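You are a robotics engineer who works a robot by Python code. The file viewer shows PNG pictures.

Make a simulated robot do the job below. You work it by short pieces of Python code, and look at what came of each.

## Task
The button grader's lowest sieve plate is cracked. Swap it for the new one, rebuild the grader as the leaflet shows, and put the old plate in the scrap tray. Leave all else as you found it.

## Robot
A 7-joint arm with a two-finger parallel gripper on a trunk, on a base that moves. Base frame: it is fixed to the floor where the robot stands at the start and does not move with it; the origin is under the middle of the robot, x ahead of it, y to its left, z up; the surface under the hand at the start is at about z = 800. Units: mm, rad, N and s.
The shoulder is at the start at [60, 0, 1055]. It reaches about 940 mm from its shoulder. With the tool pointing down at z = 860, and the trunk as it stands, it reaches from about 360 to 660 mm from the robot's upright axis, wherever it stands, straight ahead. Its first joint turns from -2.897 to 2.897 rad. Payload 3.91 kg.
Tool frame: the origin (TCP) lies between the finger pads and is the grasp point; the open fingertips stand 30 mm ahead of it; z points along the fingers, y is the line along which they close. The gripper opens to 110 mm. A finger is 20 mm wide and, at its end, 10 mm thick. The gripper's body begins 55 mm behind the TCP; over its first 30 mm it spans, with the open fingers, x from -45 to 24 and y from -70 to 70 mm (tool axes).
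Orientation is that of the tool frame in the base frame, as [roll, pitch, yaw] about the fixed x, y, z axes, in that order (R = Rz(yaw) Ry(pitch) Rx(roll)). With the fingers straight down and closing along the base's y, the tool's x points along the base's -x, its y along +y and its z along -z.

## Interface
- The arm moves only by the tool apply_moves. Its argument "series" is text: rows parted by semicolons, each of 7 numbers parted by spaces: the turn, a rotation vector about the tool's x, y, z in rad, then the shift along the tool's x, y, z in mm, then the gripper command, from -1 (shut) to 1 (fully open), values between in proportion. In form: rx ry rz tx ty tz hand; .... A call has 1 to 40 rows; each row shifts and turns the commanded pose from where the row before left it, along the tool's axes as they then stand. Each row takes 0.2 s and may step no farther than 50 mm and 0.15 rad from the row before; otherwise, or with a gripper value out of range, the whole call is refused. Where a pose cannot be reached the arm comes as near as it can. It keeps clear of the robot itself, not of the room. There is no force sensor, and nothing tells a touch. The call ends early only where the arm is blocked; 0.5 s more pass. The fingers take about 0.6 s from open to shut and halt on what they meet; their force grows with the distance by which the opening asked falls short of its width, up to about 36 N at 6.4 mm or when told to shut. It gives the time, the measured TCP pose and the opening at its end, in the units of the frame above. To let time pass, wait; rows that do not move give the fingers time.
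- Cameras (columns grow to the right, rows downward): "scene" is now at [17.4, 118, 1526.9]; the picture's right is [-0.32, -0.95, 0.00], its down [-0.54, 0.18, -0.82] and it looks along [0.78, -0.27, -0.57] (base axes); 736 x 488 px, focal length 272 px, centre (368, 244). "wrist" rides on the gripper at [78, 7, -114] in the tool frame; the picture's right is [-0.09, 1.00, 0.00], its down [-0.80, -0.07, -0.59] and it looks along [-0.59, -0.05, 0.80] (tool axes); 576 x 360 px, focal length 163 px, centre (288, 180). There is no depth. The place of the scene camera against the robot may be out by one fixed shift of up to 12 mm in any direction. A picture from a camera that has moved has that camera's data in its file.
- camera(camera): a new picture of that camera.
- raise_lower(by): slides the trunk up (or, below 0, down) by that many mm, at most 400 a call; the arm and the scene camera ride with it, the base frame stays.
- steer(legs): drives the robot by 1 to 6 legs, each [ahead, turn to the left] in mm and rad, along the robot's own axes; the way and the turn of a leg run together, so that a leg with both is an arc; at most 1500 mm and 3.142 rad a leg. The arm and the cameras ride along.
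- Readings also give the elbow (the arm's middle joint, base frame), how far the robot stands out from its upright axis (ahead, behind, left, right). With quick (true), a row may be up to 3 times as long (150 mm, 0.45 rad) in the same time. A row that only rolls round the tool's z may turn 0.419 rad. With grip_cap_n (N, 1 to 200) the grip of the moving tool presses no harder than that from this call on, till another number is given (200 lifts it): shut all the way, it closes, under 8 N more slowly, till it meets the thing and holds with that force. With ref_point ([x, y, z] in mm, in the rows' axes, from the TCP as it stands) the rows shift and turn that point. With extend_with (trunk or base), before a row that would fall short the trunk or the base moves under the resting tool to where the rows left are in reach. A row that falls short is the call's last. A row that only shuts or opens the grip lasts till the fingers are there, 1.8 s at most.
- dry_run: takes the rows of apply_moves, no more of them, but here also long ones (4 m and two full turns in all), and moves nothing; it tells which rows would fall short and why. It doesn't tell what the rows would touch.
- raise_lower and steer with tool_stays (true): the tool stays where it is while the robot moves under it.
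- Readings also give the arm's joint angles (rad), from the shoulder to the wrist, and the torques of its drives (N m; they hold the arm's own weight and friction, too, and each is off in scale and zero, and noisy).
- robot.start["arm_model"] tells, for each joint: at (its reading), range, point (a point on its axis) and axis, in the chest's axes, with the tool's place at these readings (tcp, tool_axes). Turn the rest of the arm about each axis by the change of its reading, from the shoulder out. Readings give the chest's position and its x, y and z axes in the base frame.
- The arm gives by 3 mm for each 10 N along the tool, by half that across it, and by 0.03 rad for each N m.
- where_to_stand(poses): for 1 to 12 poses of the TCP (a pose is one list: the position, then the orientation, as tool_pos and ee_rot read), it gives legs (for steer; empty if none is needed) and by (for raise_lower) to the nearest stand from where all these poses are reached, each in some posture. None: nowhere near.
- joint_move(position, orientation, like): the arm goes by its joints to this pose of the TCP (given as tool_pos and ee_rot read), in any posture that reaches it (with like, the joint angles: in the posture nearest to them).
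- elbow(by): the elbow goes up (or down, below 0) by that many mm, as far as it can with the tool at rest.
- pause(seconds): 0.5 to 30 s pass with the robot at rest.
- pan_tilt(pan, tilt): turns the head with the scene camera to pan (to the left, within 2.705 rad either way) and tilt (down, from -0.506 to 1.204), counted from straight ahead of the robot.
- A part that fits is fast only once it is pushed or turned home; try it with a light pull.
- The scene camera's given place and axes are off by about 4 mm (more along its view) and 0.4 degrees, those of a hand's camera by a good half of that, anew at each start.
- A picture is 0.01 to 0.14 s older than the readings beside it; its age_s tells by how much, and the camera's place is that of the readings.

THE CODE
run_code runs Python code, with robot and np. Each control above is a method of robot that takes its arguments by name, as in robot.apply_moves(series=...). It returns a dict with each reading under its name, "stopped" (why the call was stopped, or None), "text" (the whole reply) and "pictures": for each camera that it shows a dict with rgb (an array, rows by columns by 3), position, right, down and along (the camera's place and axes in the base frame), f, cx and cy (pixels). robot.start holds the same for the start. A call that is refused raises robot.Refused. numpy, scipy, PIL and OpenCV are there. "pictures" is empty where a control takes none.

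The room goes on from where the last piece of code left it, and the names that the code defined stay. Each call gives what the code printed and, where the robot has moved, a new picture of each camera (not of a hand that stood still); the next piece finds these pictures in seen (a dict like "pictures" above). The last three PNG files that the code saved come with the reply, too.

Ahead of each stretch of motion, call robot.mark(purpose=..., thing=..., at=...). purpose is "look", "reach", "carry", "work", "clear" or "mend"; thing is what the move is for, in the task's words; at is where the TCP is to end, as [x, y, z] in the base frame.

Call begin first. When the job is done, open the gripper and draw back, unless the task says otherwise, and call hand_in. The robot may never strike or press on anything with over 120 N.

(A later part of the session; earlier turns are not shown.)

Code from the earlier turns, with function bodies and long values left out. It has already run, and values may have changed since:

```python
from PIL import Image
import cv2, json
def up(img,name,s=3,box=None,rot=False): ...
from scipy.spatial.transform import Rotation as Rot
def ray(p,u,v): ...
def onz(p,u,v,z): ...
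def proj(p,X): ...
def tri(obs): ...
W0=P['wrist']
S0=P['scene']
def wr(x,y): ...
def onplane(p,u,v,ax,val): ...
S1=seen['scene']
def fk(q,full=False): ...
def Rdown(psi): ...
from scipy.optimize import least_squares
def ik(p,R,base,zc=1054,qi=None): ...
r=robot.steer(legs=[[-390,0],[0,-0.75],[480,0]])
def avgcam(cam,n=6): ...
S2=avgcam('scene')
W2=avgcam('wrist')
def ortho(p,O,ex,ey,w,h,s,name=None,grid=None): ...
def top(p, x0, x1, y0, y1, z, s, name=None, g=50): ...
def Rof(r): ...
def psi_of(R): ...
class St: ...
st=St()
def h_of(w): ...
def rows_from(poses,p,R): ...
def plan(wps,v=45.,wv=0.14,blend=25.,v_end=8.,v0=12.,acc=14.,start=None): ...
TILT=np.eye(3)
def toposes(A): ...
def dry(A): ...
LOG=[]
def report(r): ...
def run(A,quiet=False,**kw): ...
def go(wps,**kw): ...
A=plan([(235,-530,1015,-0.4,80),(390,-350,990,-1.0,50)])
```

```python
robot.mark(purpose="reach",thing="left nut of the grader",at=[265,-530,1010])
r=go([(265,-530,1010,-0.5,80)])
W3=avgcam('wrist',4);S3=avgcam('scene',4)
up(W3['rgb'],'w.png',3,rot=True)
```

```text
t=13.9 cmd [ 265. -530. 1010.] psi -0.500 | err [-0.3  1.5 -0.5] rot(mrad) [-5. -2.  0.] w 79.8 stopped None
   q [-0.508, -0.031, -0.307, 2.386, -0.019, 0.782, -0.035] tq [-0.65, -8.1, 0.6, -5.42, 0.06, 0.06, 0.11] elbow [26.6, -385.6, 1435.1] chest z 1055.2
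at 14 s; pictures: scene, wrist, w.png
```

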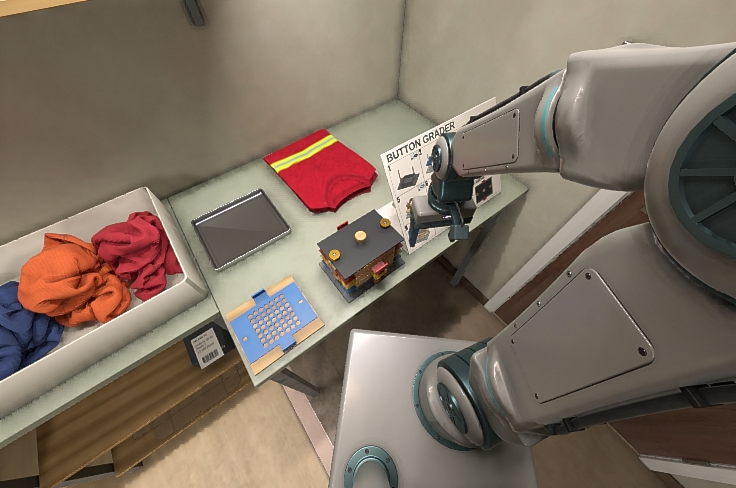

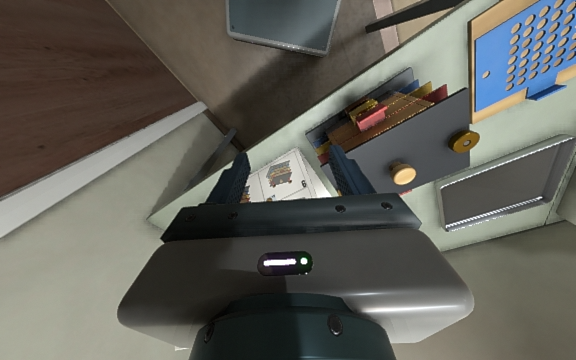

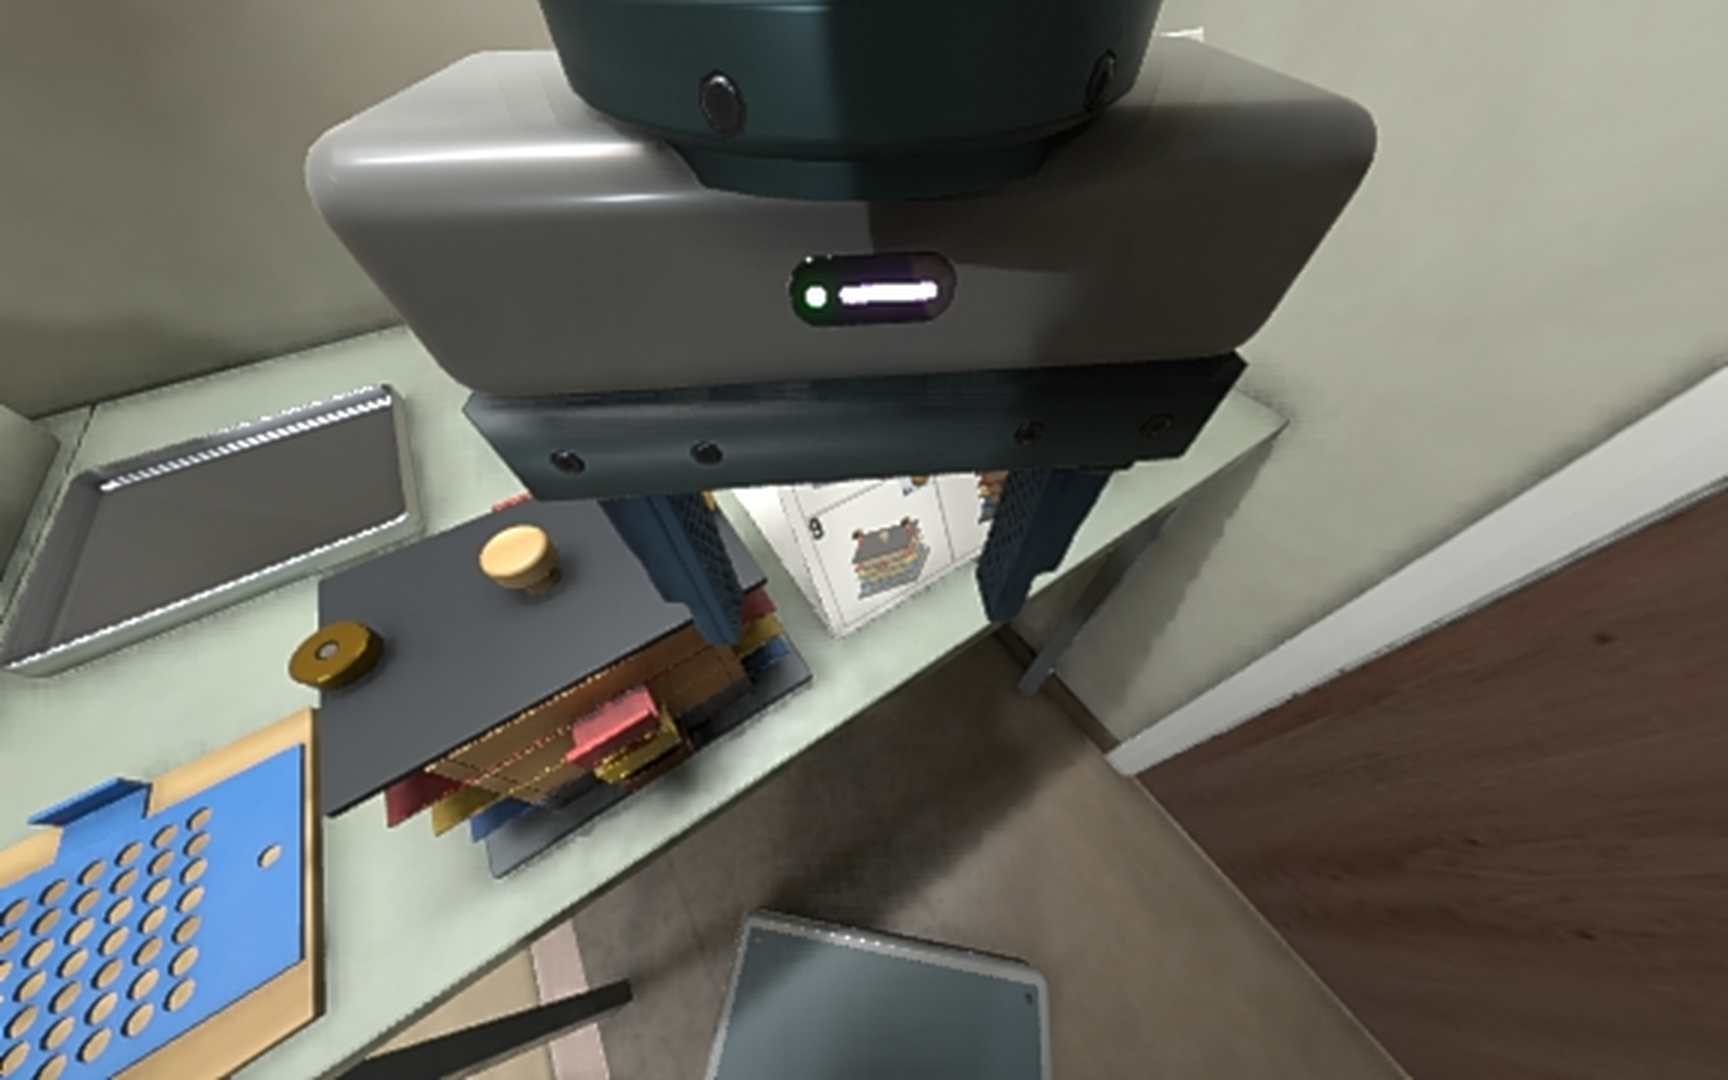

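```python
def zoom(p,box,s,name=None,gamma=1.0,step=10,pts=None,lines=None):
    x0,y0,x1,y1=box
    a=p['rgb'][y0:y1,x0:x1].astype(float)
    a=(255*(a/255)**gamma).astype(np.uint8)
    im=cv2.resize(a,None,fx=s,fy=s,interpolation=cv2.INTER_CUBIC)
    for x in range(int(np.ceil(x0/step))*step,x1,step):
        cv2.line(im,((x-x0)*s,0),((x-x0)*s,8),(255,0,255),1);cv2.putText(im,str(x),((x-x0)*s-12,20),0,0.4,(255,0,255),1)
    for y in range(int(np.ceil(y0/step))*step,y1,step):
        cv2.line(im,(0,(y-y0)*s),(8,(y-y0)*s),(255,0,255),1);cv2.putText(im,str(y),(10,(y-y0)*s+4),0,0.4,(255,0,255),1)
    if pts is not None:
        for X in pts:
            uv=proj(p,X);cv2.drawMarker(im,(int((uv[0]-x0)*s),int((uv[1]-y0)*s)),(0,255,0),cv2.MARKER_CROSS,9,1)
    if lines is not None:
        for Ln in lines:
            uv=(proj(p,np.array(Ln))-[x0,y0])*s
            cv2.polylines(im,[(uv*8).astype(np.int32)],False,(0,255,0),1,cv2.LINE_AA,3)
    if name: Image.fromarray(im).save(name)
    return im
_=zoom(W0,(80,80,260,220),8,'a.png',0.8)
_=zoom(W3,(295,40,495,210),8,'b.png',0.8)
_=zoom(S2,(215,195,425,385),7,'c.png',0.9)
```

```text
at 14 s; pictures: a.png, b.png, c.png
```

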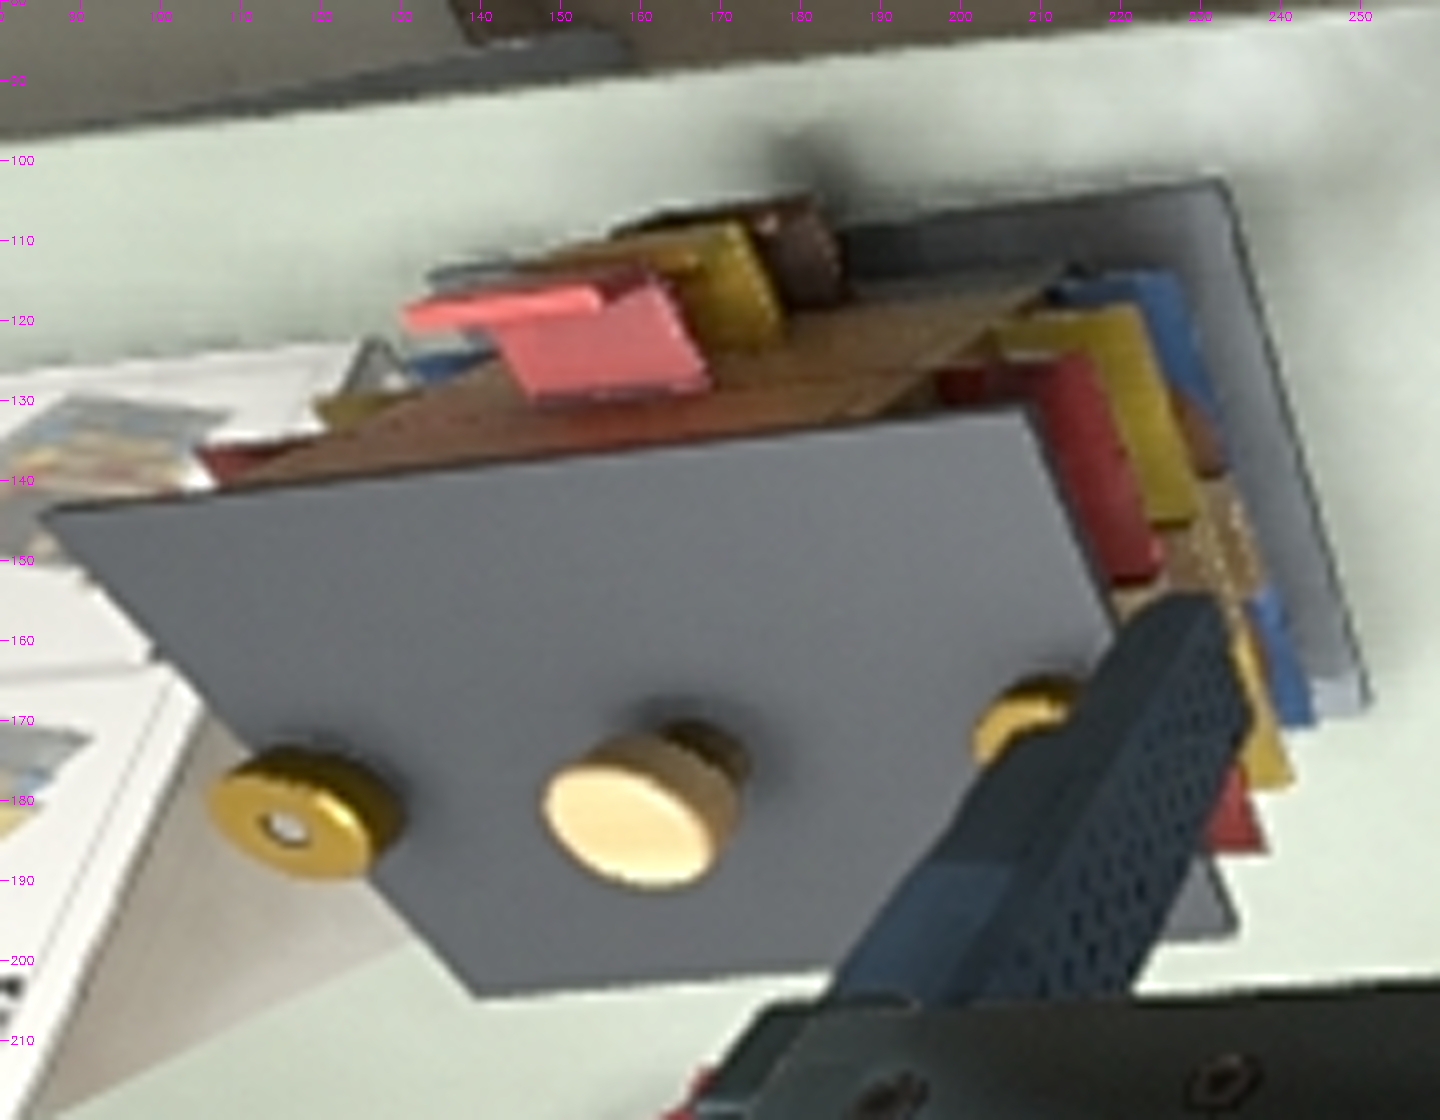

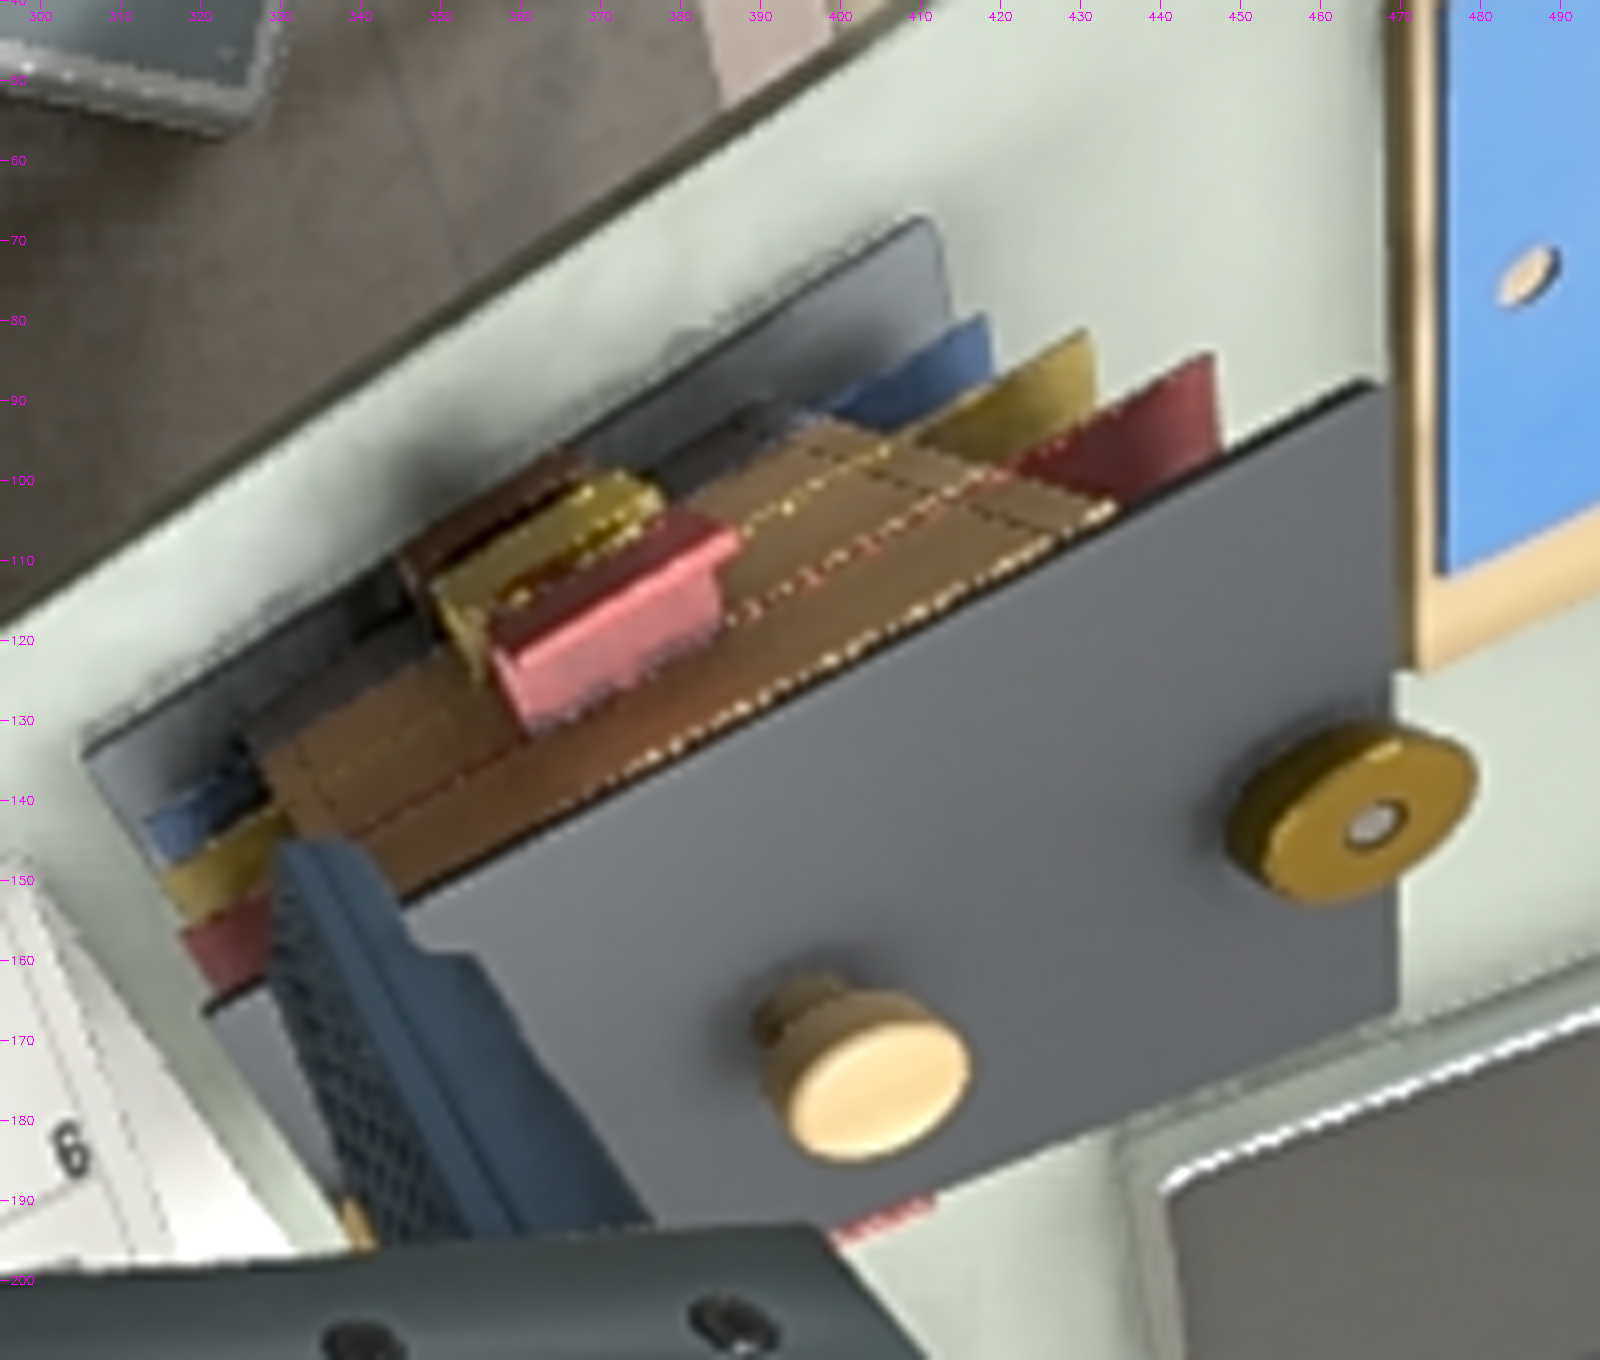

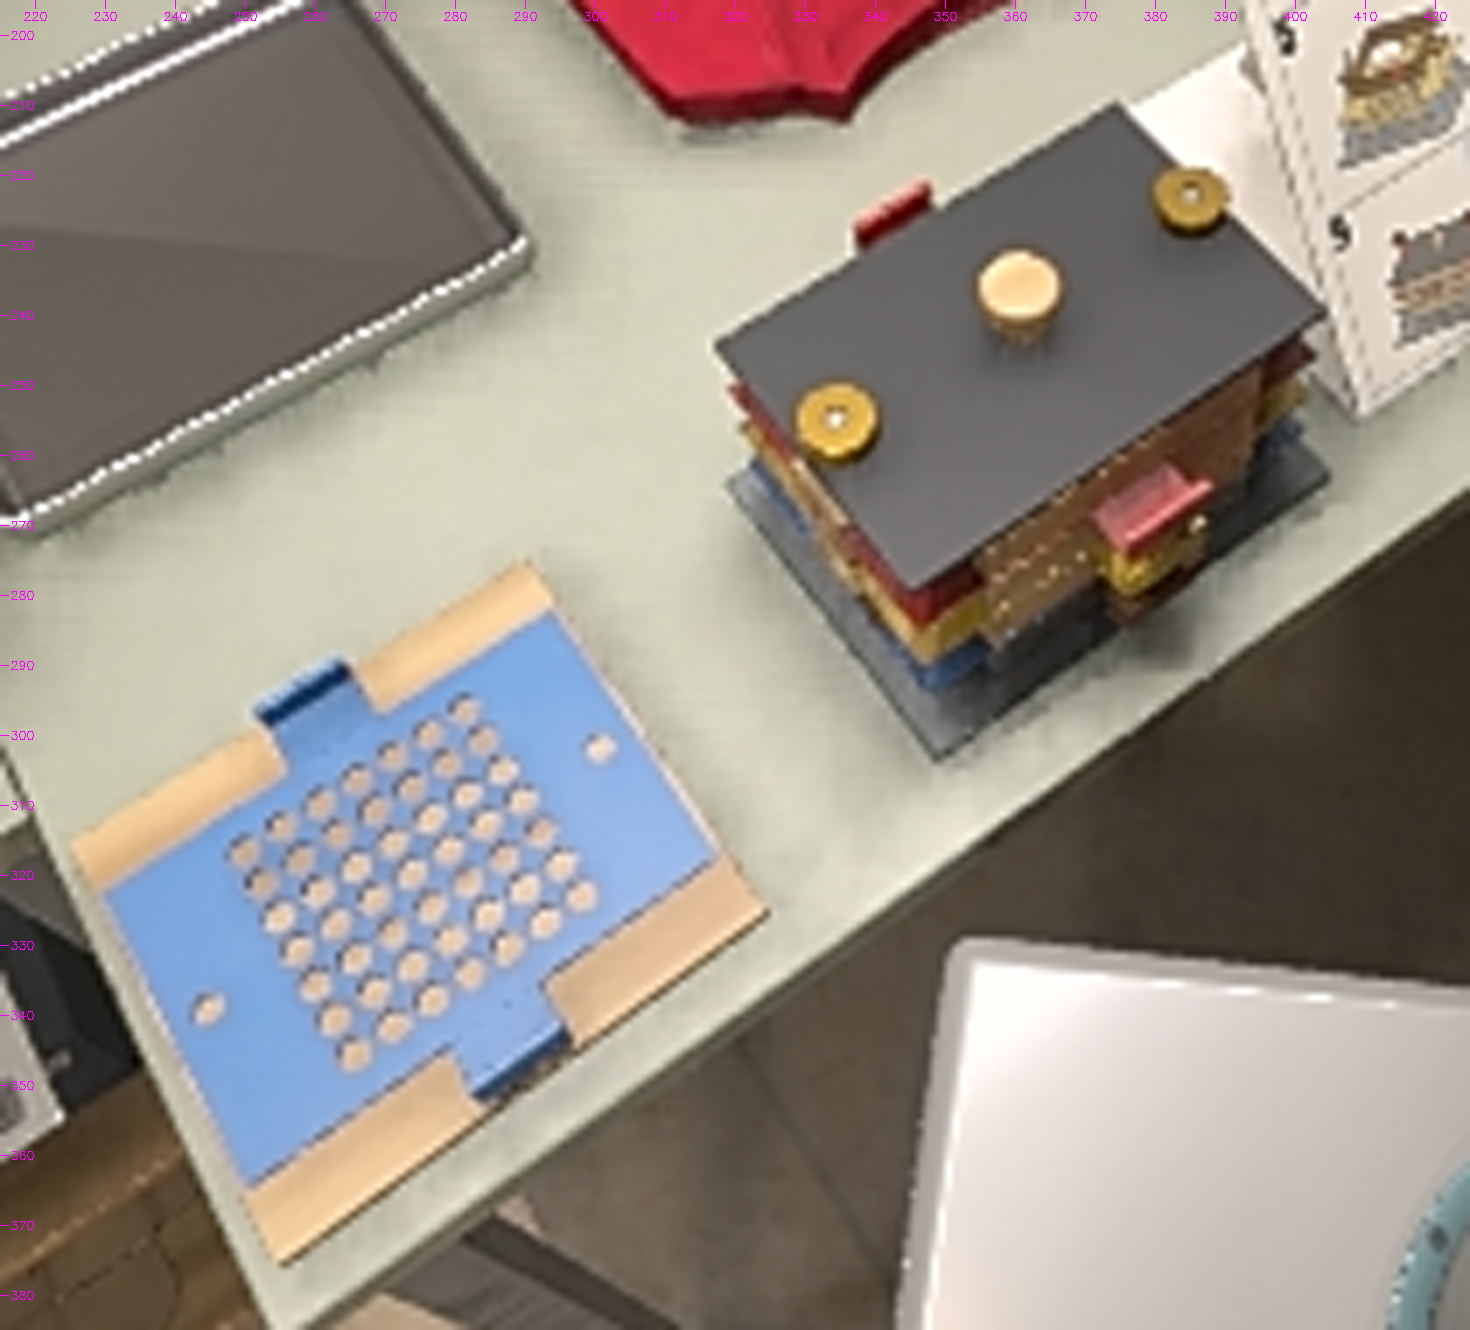

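```python
def z_(box0,s): return lambda x,y:(box0[0]+x/s,box0[1]+y/s)
a=z_((80,80),8);b=z_((295,40),8);c=z_((215,195),7);s7=z_((300,90),7);s1=z_((0,190),6)
def w2(x,y): return (576-x/6,330-y/6)
CAM={'W0':W0,'W2':W2,'W3':W3,'S2':S2,'S0':S0,'S1':S1}
OBS={
'lidNL':{'W0':a(1022,408),'W3':b(1385,388),'S2':c(912,586),'S1':s1(283,1197)},
'lidNR':{'W0':a(38,514),'W3':b(203,1018),'S2':c(1328,308),'W2':w2(360,1092)},
'lidFR':{'W0':a(476,998),'S2':c(1116,102),'W2':w2(278,838)},
'lidFL':{'W0':a(1236,936),'W3':b(1398,1008),'S2':c(714,343)},
'rodR':{'W0':a(286,826),'S2':c(1191,194),'W2':w2(172,950)},
'rodL':{'W3':b(1375,824),'S2':c(836,418)},
'knob':{'W0':a(630,824),'W3':b(879,1094),'S2':c(1019,286)},
'baseNL':{'W0':a(1220,180),'W3':b(930,216),'S2':c(940,755),'S1':s1(622,1240)},
'baseNR':{'W3':b(82,758),'S2':c(1330,474),'W2':w2(775,1245),'W0':a(430,275)},
'baseFL':{'W0':a(1364,708),'S2':c(727,484)},
'redNL':{'W0':a(1086,355),'W3':b(1213,354),'S2':c(918,622),'S1':s1(378,1212)},
'redNR':{'W0':a(194,452),'W3':b(181,935),'S2':c(1316,352),'W2':w2(494,1140)},
'yelNL':{'W0':a(1135,310),'W3':b(1087,330),'S2':c(925,660),'S1':s1(455,1225)},
'yelNR':{'W3':b(162,877),'W2':w2(590,1178),'W0':a(312,400)},
'bluNL':{'W0':a(1174,272),'W3':b(985,316),'S2':c(930,692),'S1':s1(520,1238)},
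'bluNR':{'W3':b(145,822),'W2':w2(672,1210)},
'redFL':{'W0':a(1268,852),'S2':c(727,388)},
'redLipL':{'W0':a(603,295),'W3':b(738,538),'S2':c(1130,547)},
'redLipR':{'W0':a(402,317),'W3':b(512,665),'S2':c(1212,486)},
'holeR':{'W0':wr(862,665),'W3':b(1528,277),'S2':c(599,747),'S0':(881/2,716/2)},
'holeL':{'W0':wr(638,688),'S2':c(208,1008),'S0':(782/2,750/2)},
'newFR':{'W0':wr(873,588),'W3':b(1448,578),'S2':c(550,607)},
'newNR':{'W0':wr(893,756),'W3':wr(303,960),'S2':c(717,855)},
'brdFR':{'W0':wr(873,563),'W3':b(1418,673),'S2':c(527,560)},
'brdNR':{'W0':wr(903,803),'W3':wr(320,1015),'S2':c(768,910)},
'brdNL':{'W0':wr(588,840),'S2':c(280,1263),'S0':(797/2,820/2)},
'leafBL':{'W0':a(372,340),'W3':wr(838,638),'S2':c(1361,420),'W2':w2(852,1160),'S1':s1(522,790)},
'leafTL':{'W0':wr(1588,172),'S2':s7(562,452)},
'tabNL':{'W0':wr(568,880),'S2':(254.5,386.5),'S0':(795/2,842/2)},
'tabNR':{'W3':wr(1288,422),'S2':(529,188.5),'S0':(1347/2,632/2),'S1':s1(550,65)},
'trayNR':{'W3':b(1165,1188),'S2':c(527,240),'S0':(859/2,592/2)},
'trayNL':{'W3':wr(5,668),'S2':c(15,518),'S0':(737/2,624/2)},
}
HEAD={'S0':0.,'S1':0.,'S2':-0.751}
def camaxes(p): return np.stack([p['right'],p['down'],p['along']],1)
def adj(p,dt,dr,dtw=np.zeros(3),drw=np.zeros(3)):
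    C=camaxes(p);q=dict(p)
    C2=Rot.from_rotvec(drw).as_matrix()@C@Rot.from_rotvec(dr).as_matrix()
    q['position']=np.array(p['position'])+C@dt+dtw;q['right'],q['down'],q['along']=C2.T;return q
def BA(OBS,CAM,extra=None,verbose=True):
    names=list(OBS);cams=list(CAM)
    X0=np.array([tri([(CAM[k],*uv) for k,uv in OBS[n].items()])[0] for n in names])
    def unpack(x):
        g=x[:15];pc=x[15:15+6*len(cams)].reshape(-1,6);X=x[15+6*len(cams):].reshape(-1,3)
        C={}
        for i,k in enumerate(cams):
            if k[0]=='W': C[k]=adj(CAM[k],g[0:3],g[3:6]/1000,pc[i,:3],pc[i,3:]/1000)
            else: C[k]=adj(CAM[k],g[6:9],g[9:12]/1000,pc[i,:3]+Rot.from_euler('z',HEAD.get(k,-0.751)).apply(g[12:15]),pc[i,3:]/1000)
        return g,pc,X,C
    def f(x):
        g,pc,X,C=unpack(x);res=[]
        for j,n in enumerate(names):
            for k,uv in OBS[n].items(): res.append((proj(C[k],X[j])-uv)/0.4)
        res=np.concatenate(res)
        pri=np.r_[g[0:3]/2,g[3:6]/4,g[6:9]/4,g[9:12]/7,g[12:15]/6,(pc/[.8,.8,.8,2.5,2.5,2.5]).ravel()]
        ex=extra(dict(zip(names,X)),C,g) if extra else []
        return np.r_[res,pri,ex]
    s=least_squares(f,np.r_[np.zeros(15+6*len(cams)),X0.ravel()],loss='soft_l1',f_scale=2)
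    g,pc,X,C=unpack(s.x)
    if verbose:
        print('g',g);print(dict(zip(cams,pc.round(1).tolist())))
        for j,n in enumerate(names): print(n,X[j],{k:round(float(np.linalg.norm(proj(C[k],X[j])-uv)),1) for k,uv in OBS[n].items()})
    return g,dict(zip(names,X)),C
g,PTS,CC=BA(OBS,CAM)
```

```text
g [-0.55 -0.05 -0.21 -1.72  1.1   1.36 -1.53  1.44 -0.83  7.12 -6.92 -3.31  2.72  3.74 -1.31]
{'W0': [0.0, 0.1, 0.6, 2.5, -0.2, 0.8], 'W2': [-0.1, 0.1, -0.1, -0.5, 1.0, 0.7], 'W3': [-0.0, -0.2, -0.4, -0.9, -0.5, -1.8], 'S2': [0.1, 0.0, 0.1, -1.0, -0.5, 0.4], 'S0': [-0.0, -0.0, -0.2, 0.0, 0.8, 0.7], 'S1': [0.0, 0.0, 0.1, -1.0, -0.4, -0.3]}
lidNL [ 332.33 -332.54  916.34] {'W0': 0.6, 'W3': 0.1, 'S2': 0.1, 'S1': 0.4}
lidNR [ 334.34 -516.49  916.51] {'W0': 0.2, 'W3': 0.1, 'S2': 0.1, 'W2': 0.2}
lidFR [ 458.34 -514.85  916.5 ] {'W0': 0.1, 'S2': 0.2, 'W2': 0.0}
lidFL [ 456.35 -330.21  915.31] {'W0': 0.1, 'W3': 0.0, 'S2': 0.1}
rodR [ 396.35 -501.88  932.15] {'W0': 0.4, 'S2': 0.2, 'W2': 0.4}
rodL [ 394.6  -344.55  930.55] {'W3': 0.0, 'S2': 0.1}
knob [ 395.32 -423.27  941.49] {'W0': 0.1, 'W3': 0.2, 'S2': 0.2}
baseNL [ 318.55 -325.02  802.07] {'W0': 0.4, 'W3': 0.1, 'S2': 0.4, 'S1': 0.1}
baseNR [ 321.91 -524.39  802.18] {'W3': 0.2, 'S2': 0.2, 'W2': 0.1, 'W0': 0.0}
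baseFL [ 461.47 -320.42  811.84] {'W0': 0.2, 'S2': 0.2}
redNL [ 332.07 -332.23  885.06] {'W0': 0.2, 'W3': 0.1, 'S2': 0.8, 'S1': 0.3}
redNR [ 334.9  -516.96  884.68] {'W0': 0.4, 'W3': 0.5, 'S2': 0.4, 'W2': 0.3}
yelNL [ 331.71 -331.94  856.17] {'W0': 0.3, 'W3': 0.1, 'S2': 0.4, 'S1': 0.2}
yelNR [ 334.73 -516.94  856.38] {'W3': 0.2, 'W2': 0.1, 'W0': 0.1}
bluNL [ 331.96 -331.98  828.23] {'W0': 0.2, 'W3': 0.0, 'S2': 0.2, 'S1': 0.2}
bluNR [ 334.31 -516.87  828.18] {'W3': 0.1, 'W2': 0.1}
redFL [ 454.9  -329.45  886.47] {'W0': 0.0, 'S2': 0.0}
redLipL [ 310.5  -406.55  899.67] {'W0': 0.0, 'W3': 0.5, 'S2': 1.4}
redLipR [ 310.47 -443.53  900.13] {'W0': 0.3, 'W3': 0.1, 'S2': 0.7}
holeR [ 398.19 -224.36  802.37] {'W0': 0.1, 'W3': 0.0, 'S2': 0.2, 'S0': 0.4}
holeL [394.72 -67.15 804.3 ] {'W0': 0.1, 'S2': 0.2, 'S0': 0.2}
newFR [ 460.74 -237.58  803.32] {'W0': 0.4, 'W3': 0.2, 'S2': 0.3}
newNR [ 336.11 -238.86  800.61] {'W0': 0.2, 'W3': 0.0, 'S2': 0.2}
brdFR [ 487.1  -240.18  799.32] {'W0': 0.4, 'W3': 0.2, 'S2': 0.3}
brdNR [ 309.11 -242.52  796.05] {'W0': 0.2, 'W3': 0.0, 'S2': 0.3}
brdNL [305.97 -52.02 798.55] {'W0': 0.1, 'S2': 0.2, 'S0': 0.3}
leafBL [ 336.58 -552.88  799.18] {'W0': 0.2, 'W3': 0.8, 'S2': 0.4, 'W2': 0.3, 'S1': 0.4}
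leafTL [ 490.36 -553.65 1061.05] {'W0': 0.0, 'S2': 0.0}
tabNL [287.44 -40.78 789.99] {'W0': 0.3, 'S2': 0.6, 'S0': 0.2}
tabNR [  289.17 -1075.85   791.42] {'W3': 0.3, 'S2': 0.5, 'S0': 0.1, 'S1': 0.1}
trayNR [ 622.82 -313.25  811.5 ] {'W3': 0.3, 'S2': 0.4, 'S0': 0.2}
trayNL [620.65 -80.25 811.2 ] {'W3': 0.3, 'S2': 0.8, 'S0': 0.7}
at 14 s; pictures: none, as the robot has not moved
```

```python
def calib(p,kind):
    if kind=='wrist': return adj(p,g[0:3],g[3:6]/1000)
    return adj(p,g[6:9],g[9:12]/1000,Rot.from_euler('z',-0.751).apply(g[12:15]))
A=plan([(394.6,-344.5,978,-2.75,48)])
print(len(A),dry(A))
robot.mark(purpose="reach",thing="left nut of the grader",at=[394.6,-344.5,978])
r=run(A)
W4=avgcam('wrist',4);S4=avgcam('scene',4)
w=calib(W4,'wrist')
_=zoom(w,(190,20,400,220),7,'a.png',0.8,pts=[PTS[k] for k in ('rodL','rodR','knob','lidNL','lidFL')])
```

```text
19 every row is in reach
t=18.3 cmd [ 394.6 -344.5  978. ] psi -2.750 | err [-1.2  0.9 -1.6] rot(mrad) [ 2. -1. -2.] w 47.8 stopped None
   q [-0.986, 0.232, -0.194, 2.18, 0.07, 0.735, 2.751] tq [0.32, -14.79, 0.08, -5.0, -0.09, 0.01, 0.04] elbow [128.0, -349.1, 1413.1] chest z 1054.8
at 18 s; pictures: scene, wrist, a.png
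```

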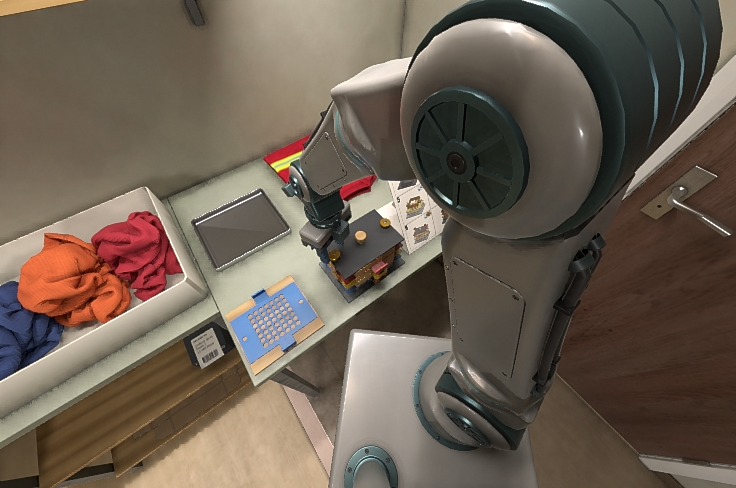

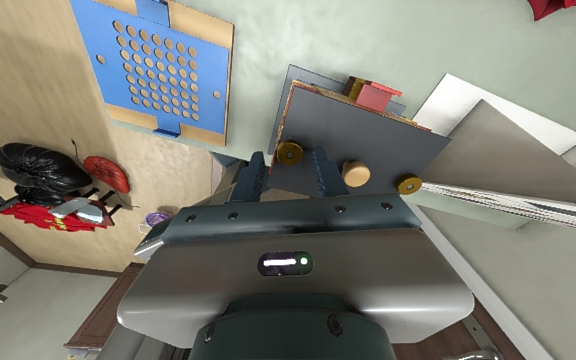

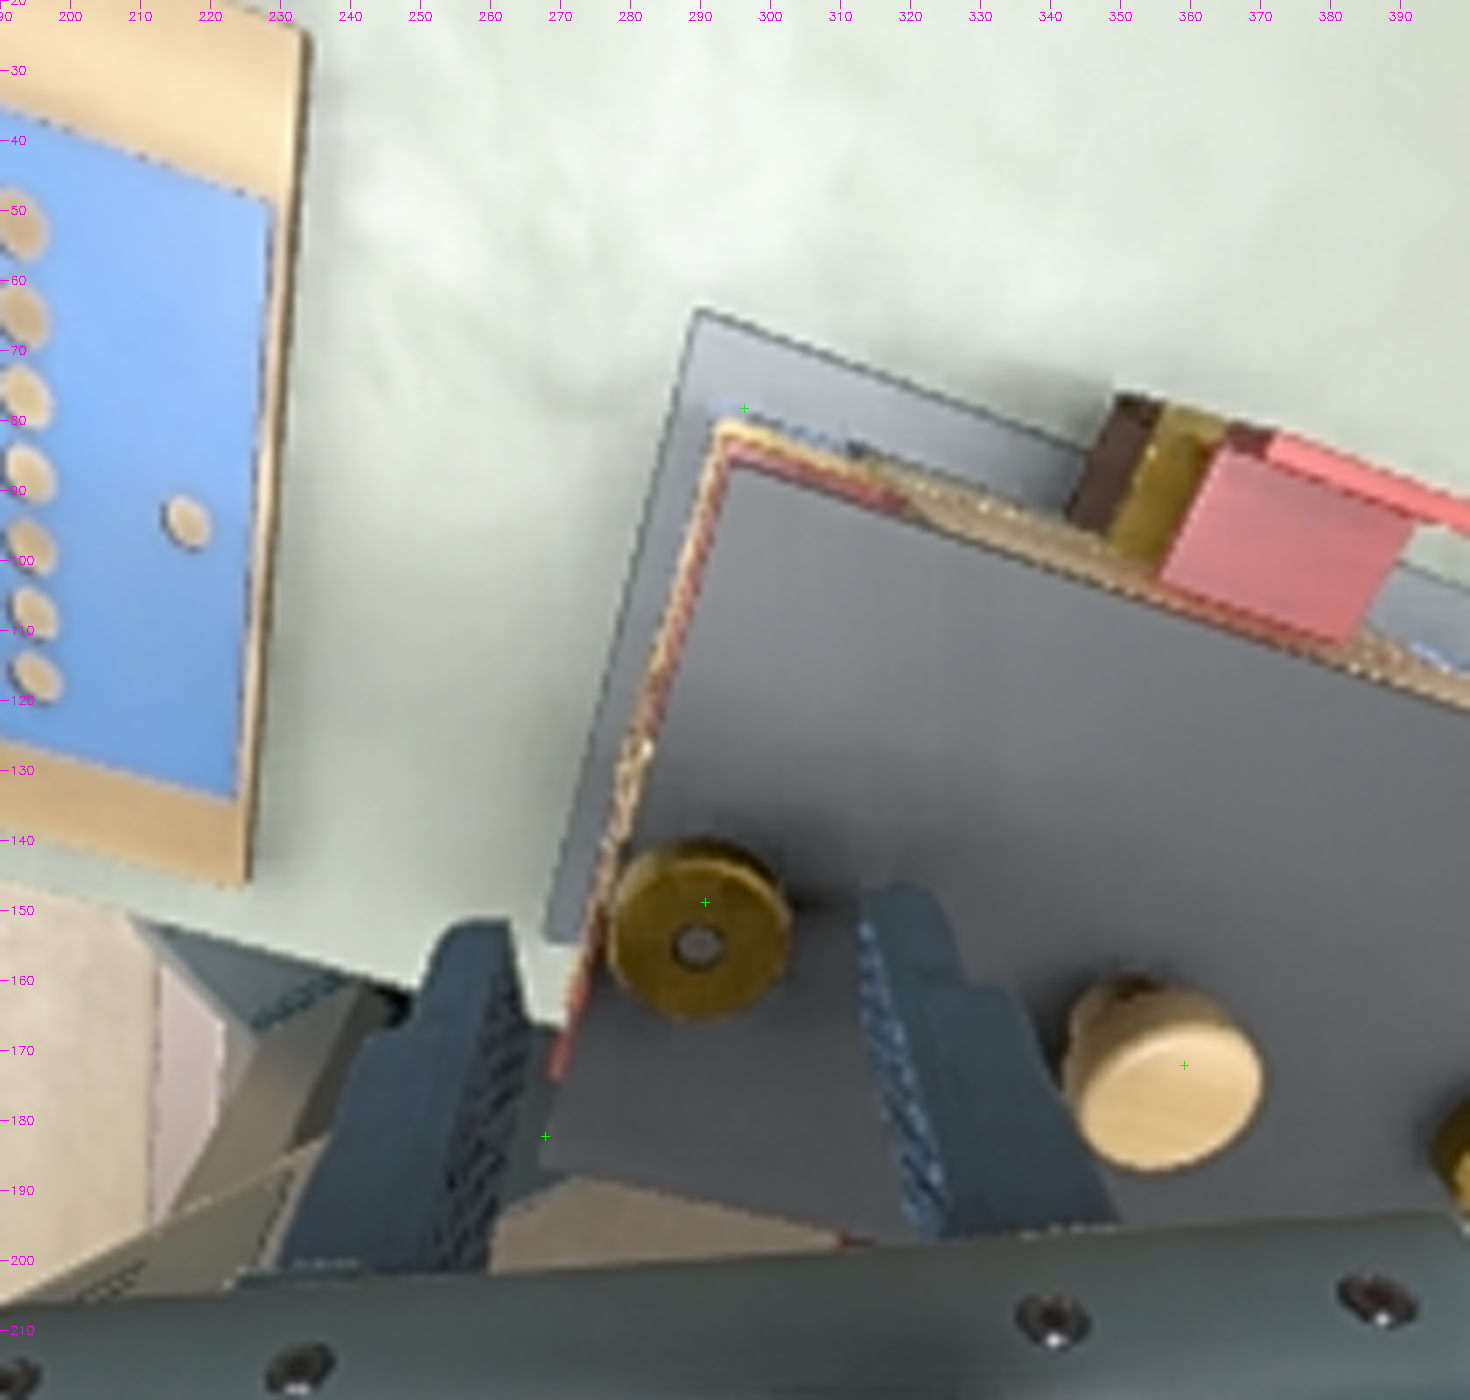

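```python
_=zoom(W4,(330,60,520,220),8,'a.png',0.8)
_=zoom(W4,(60,0,250,160),8,'b.png',0.9)
```

```text
at 18 s; pictures: a.png, b.png
```

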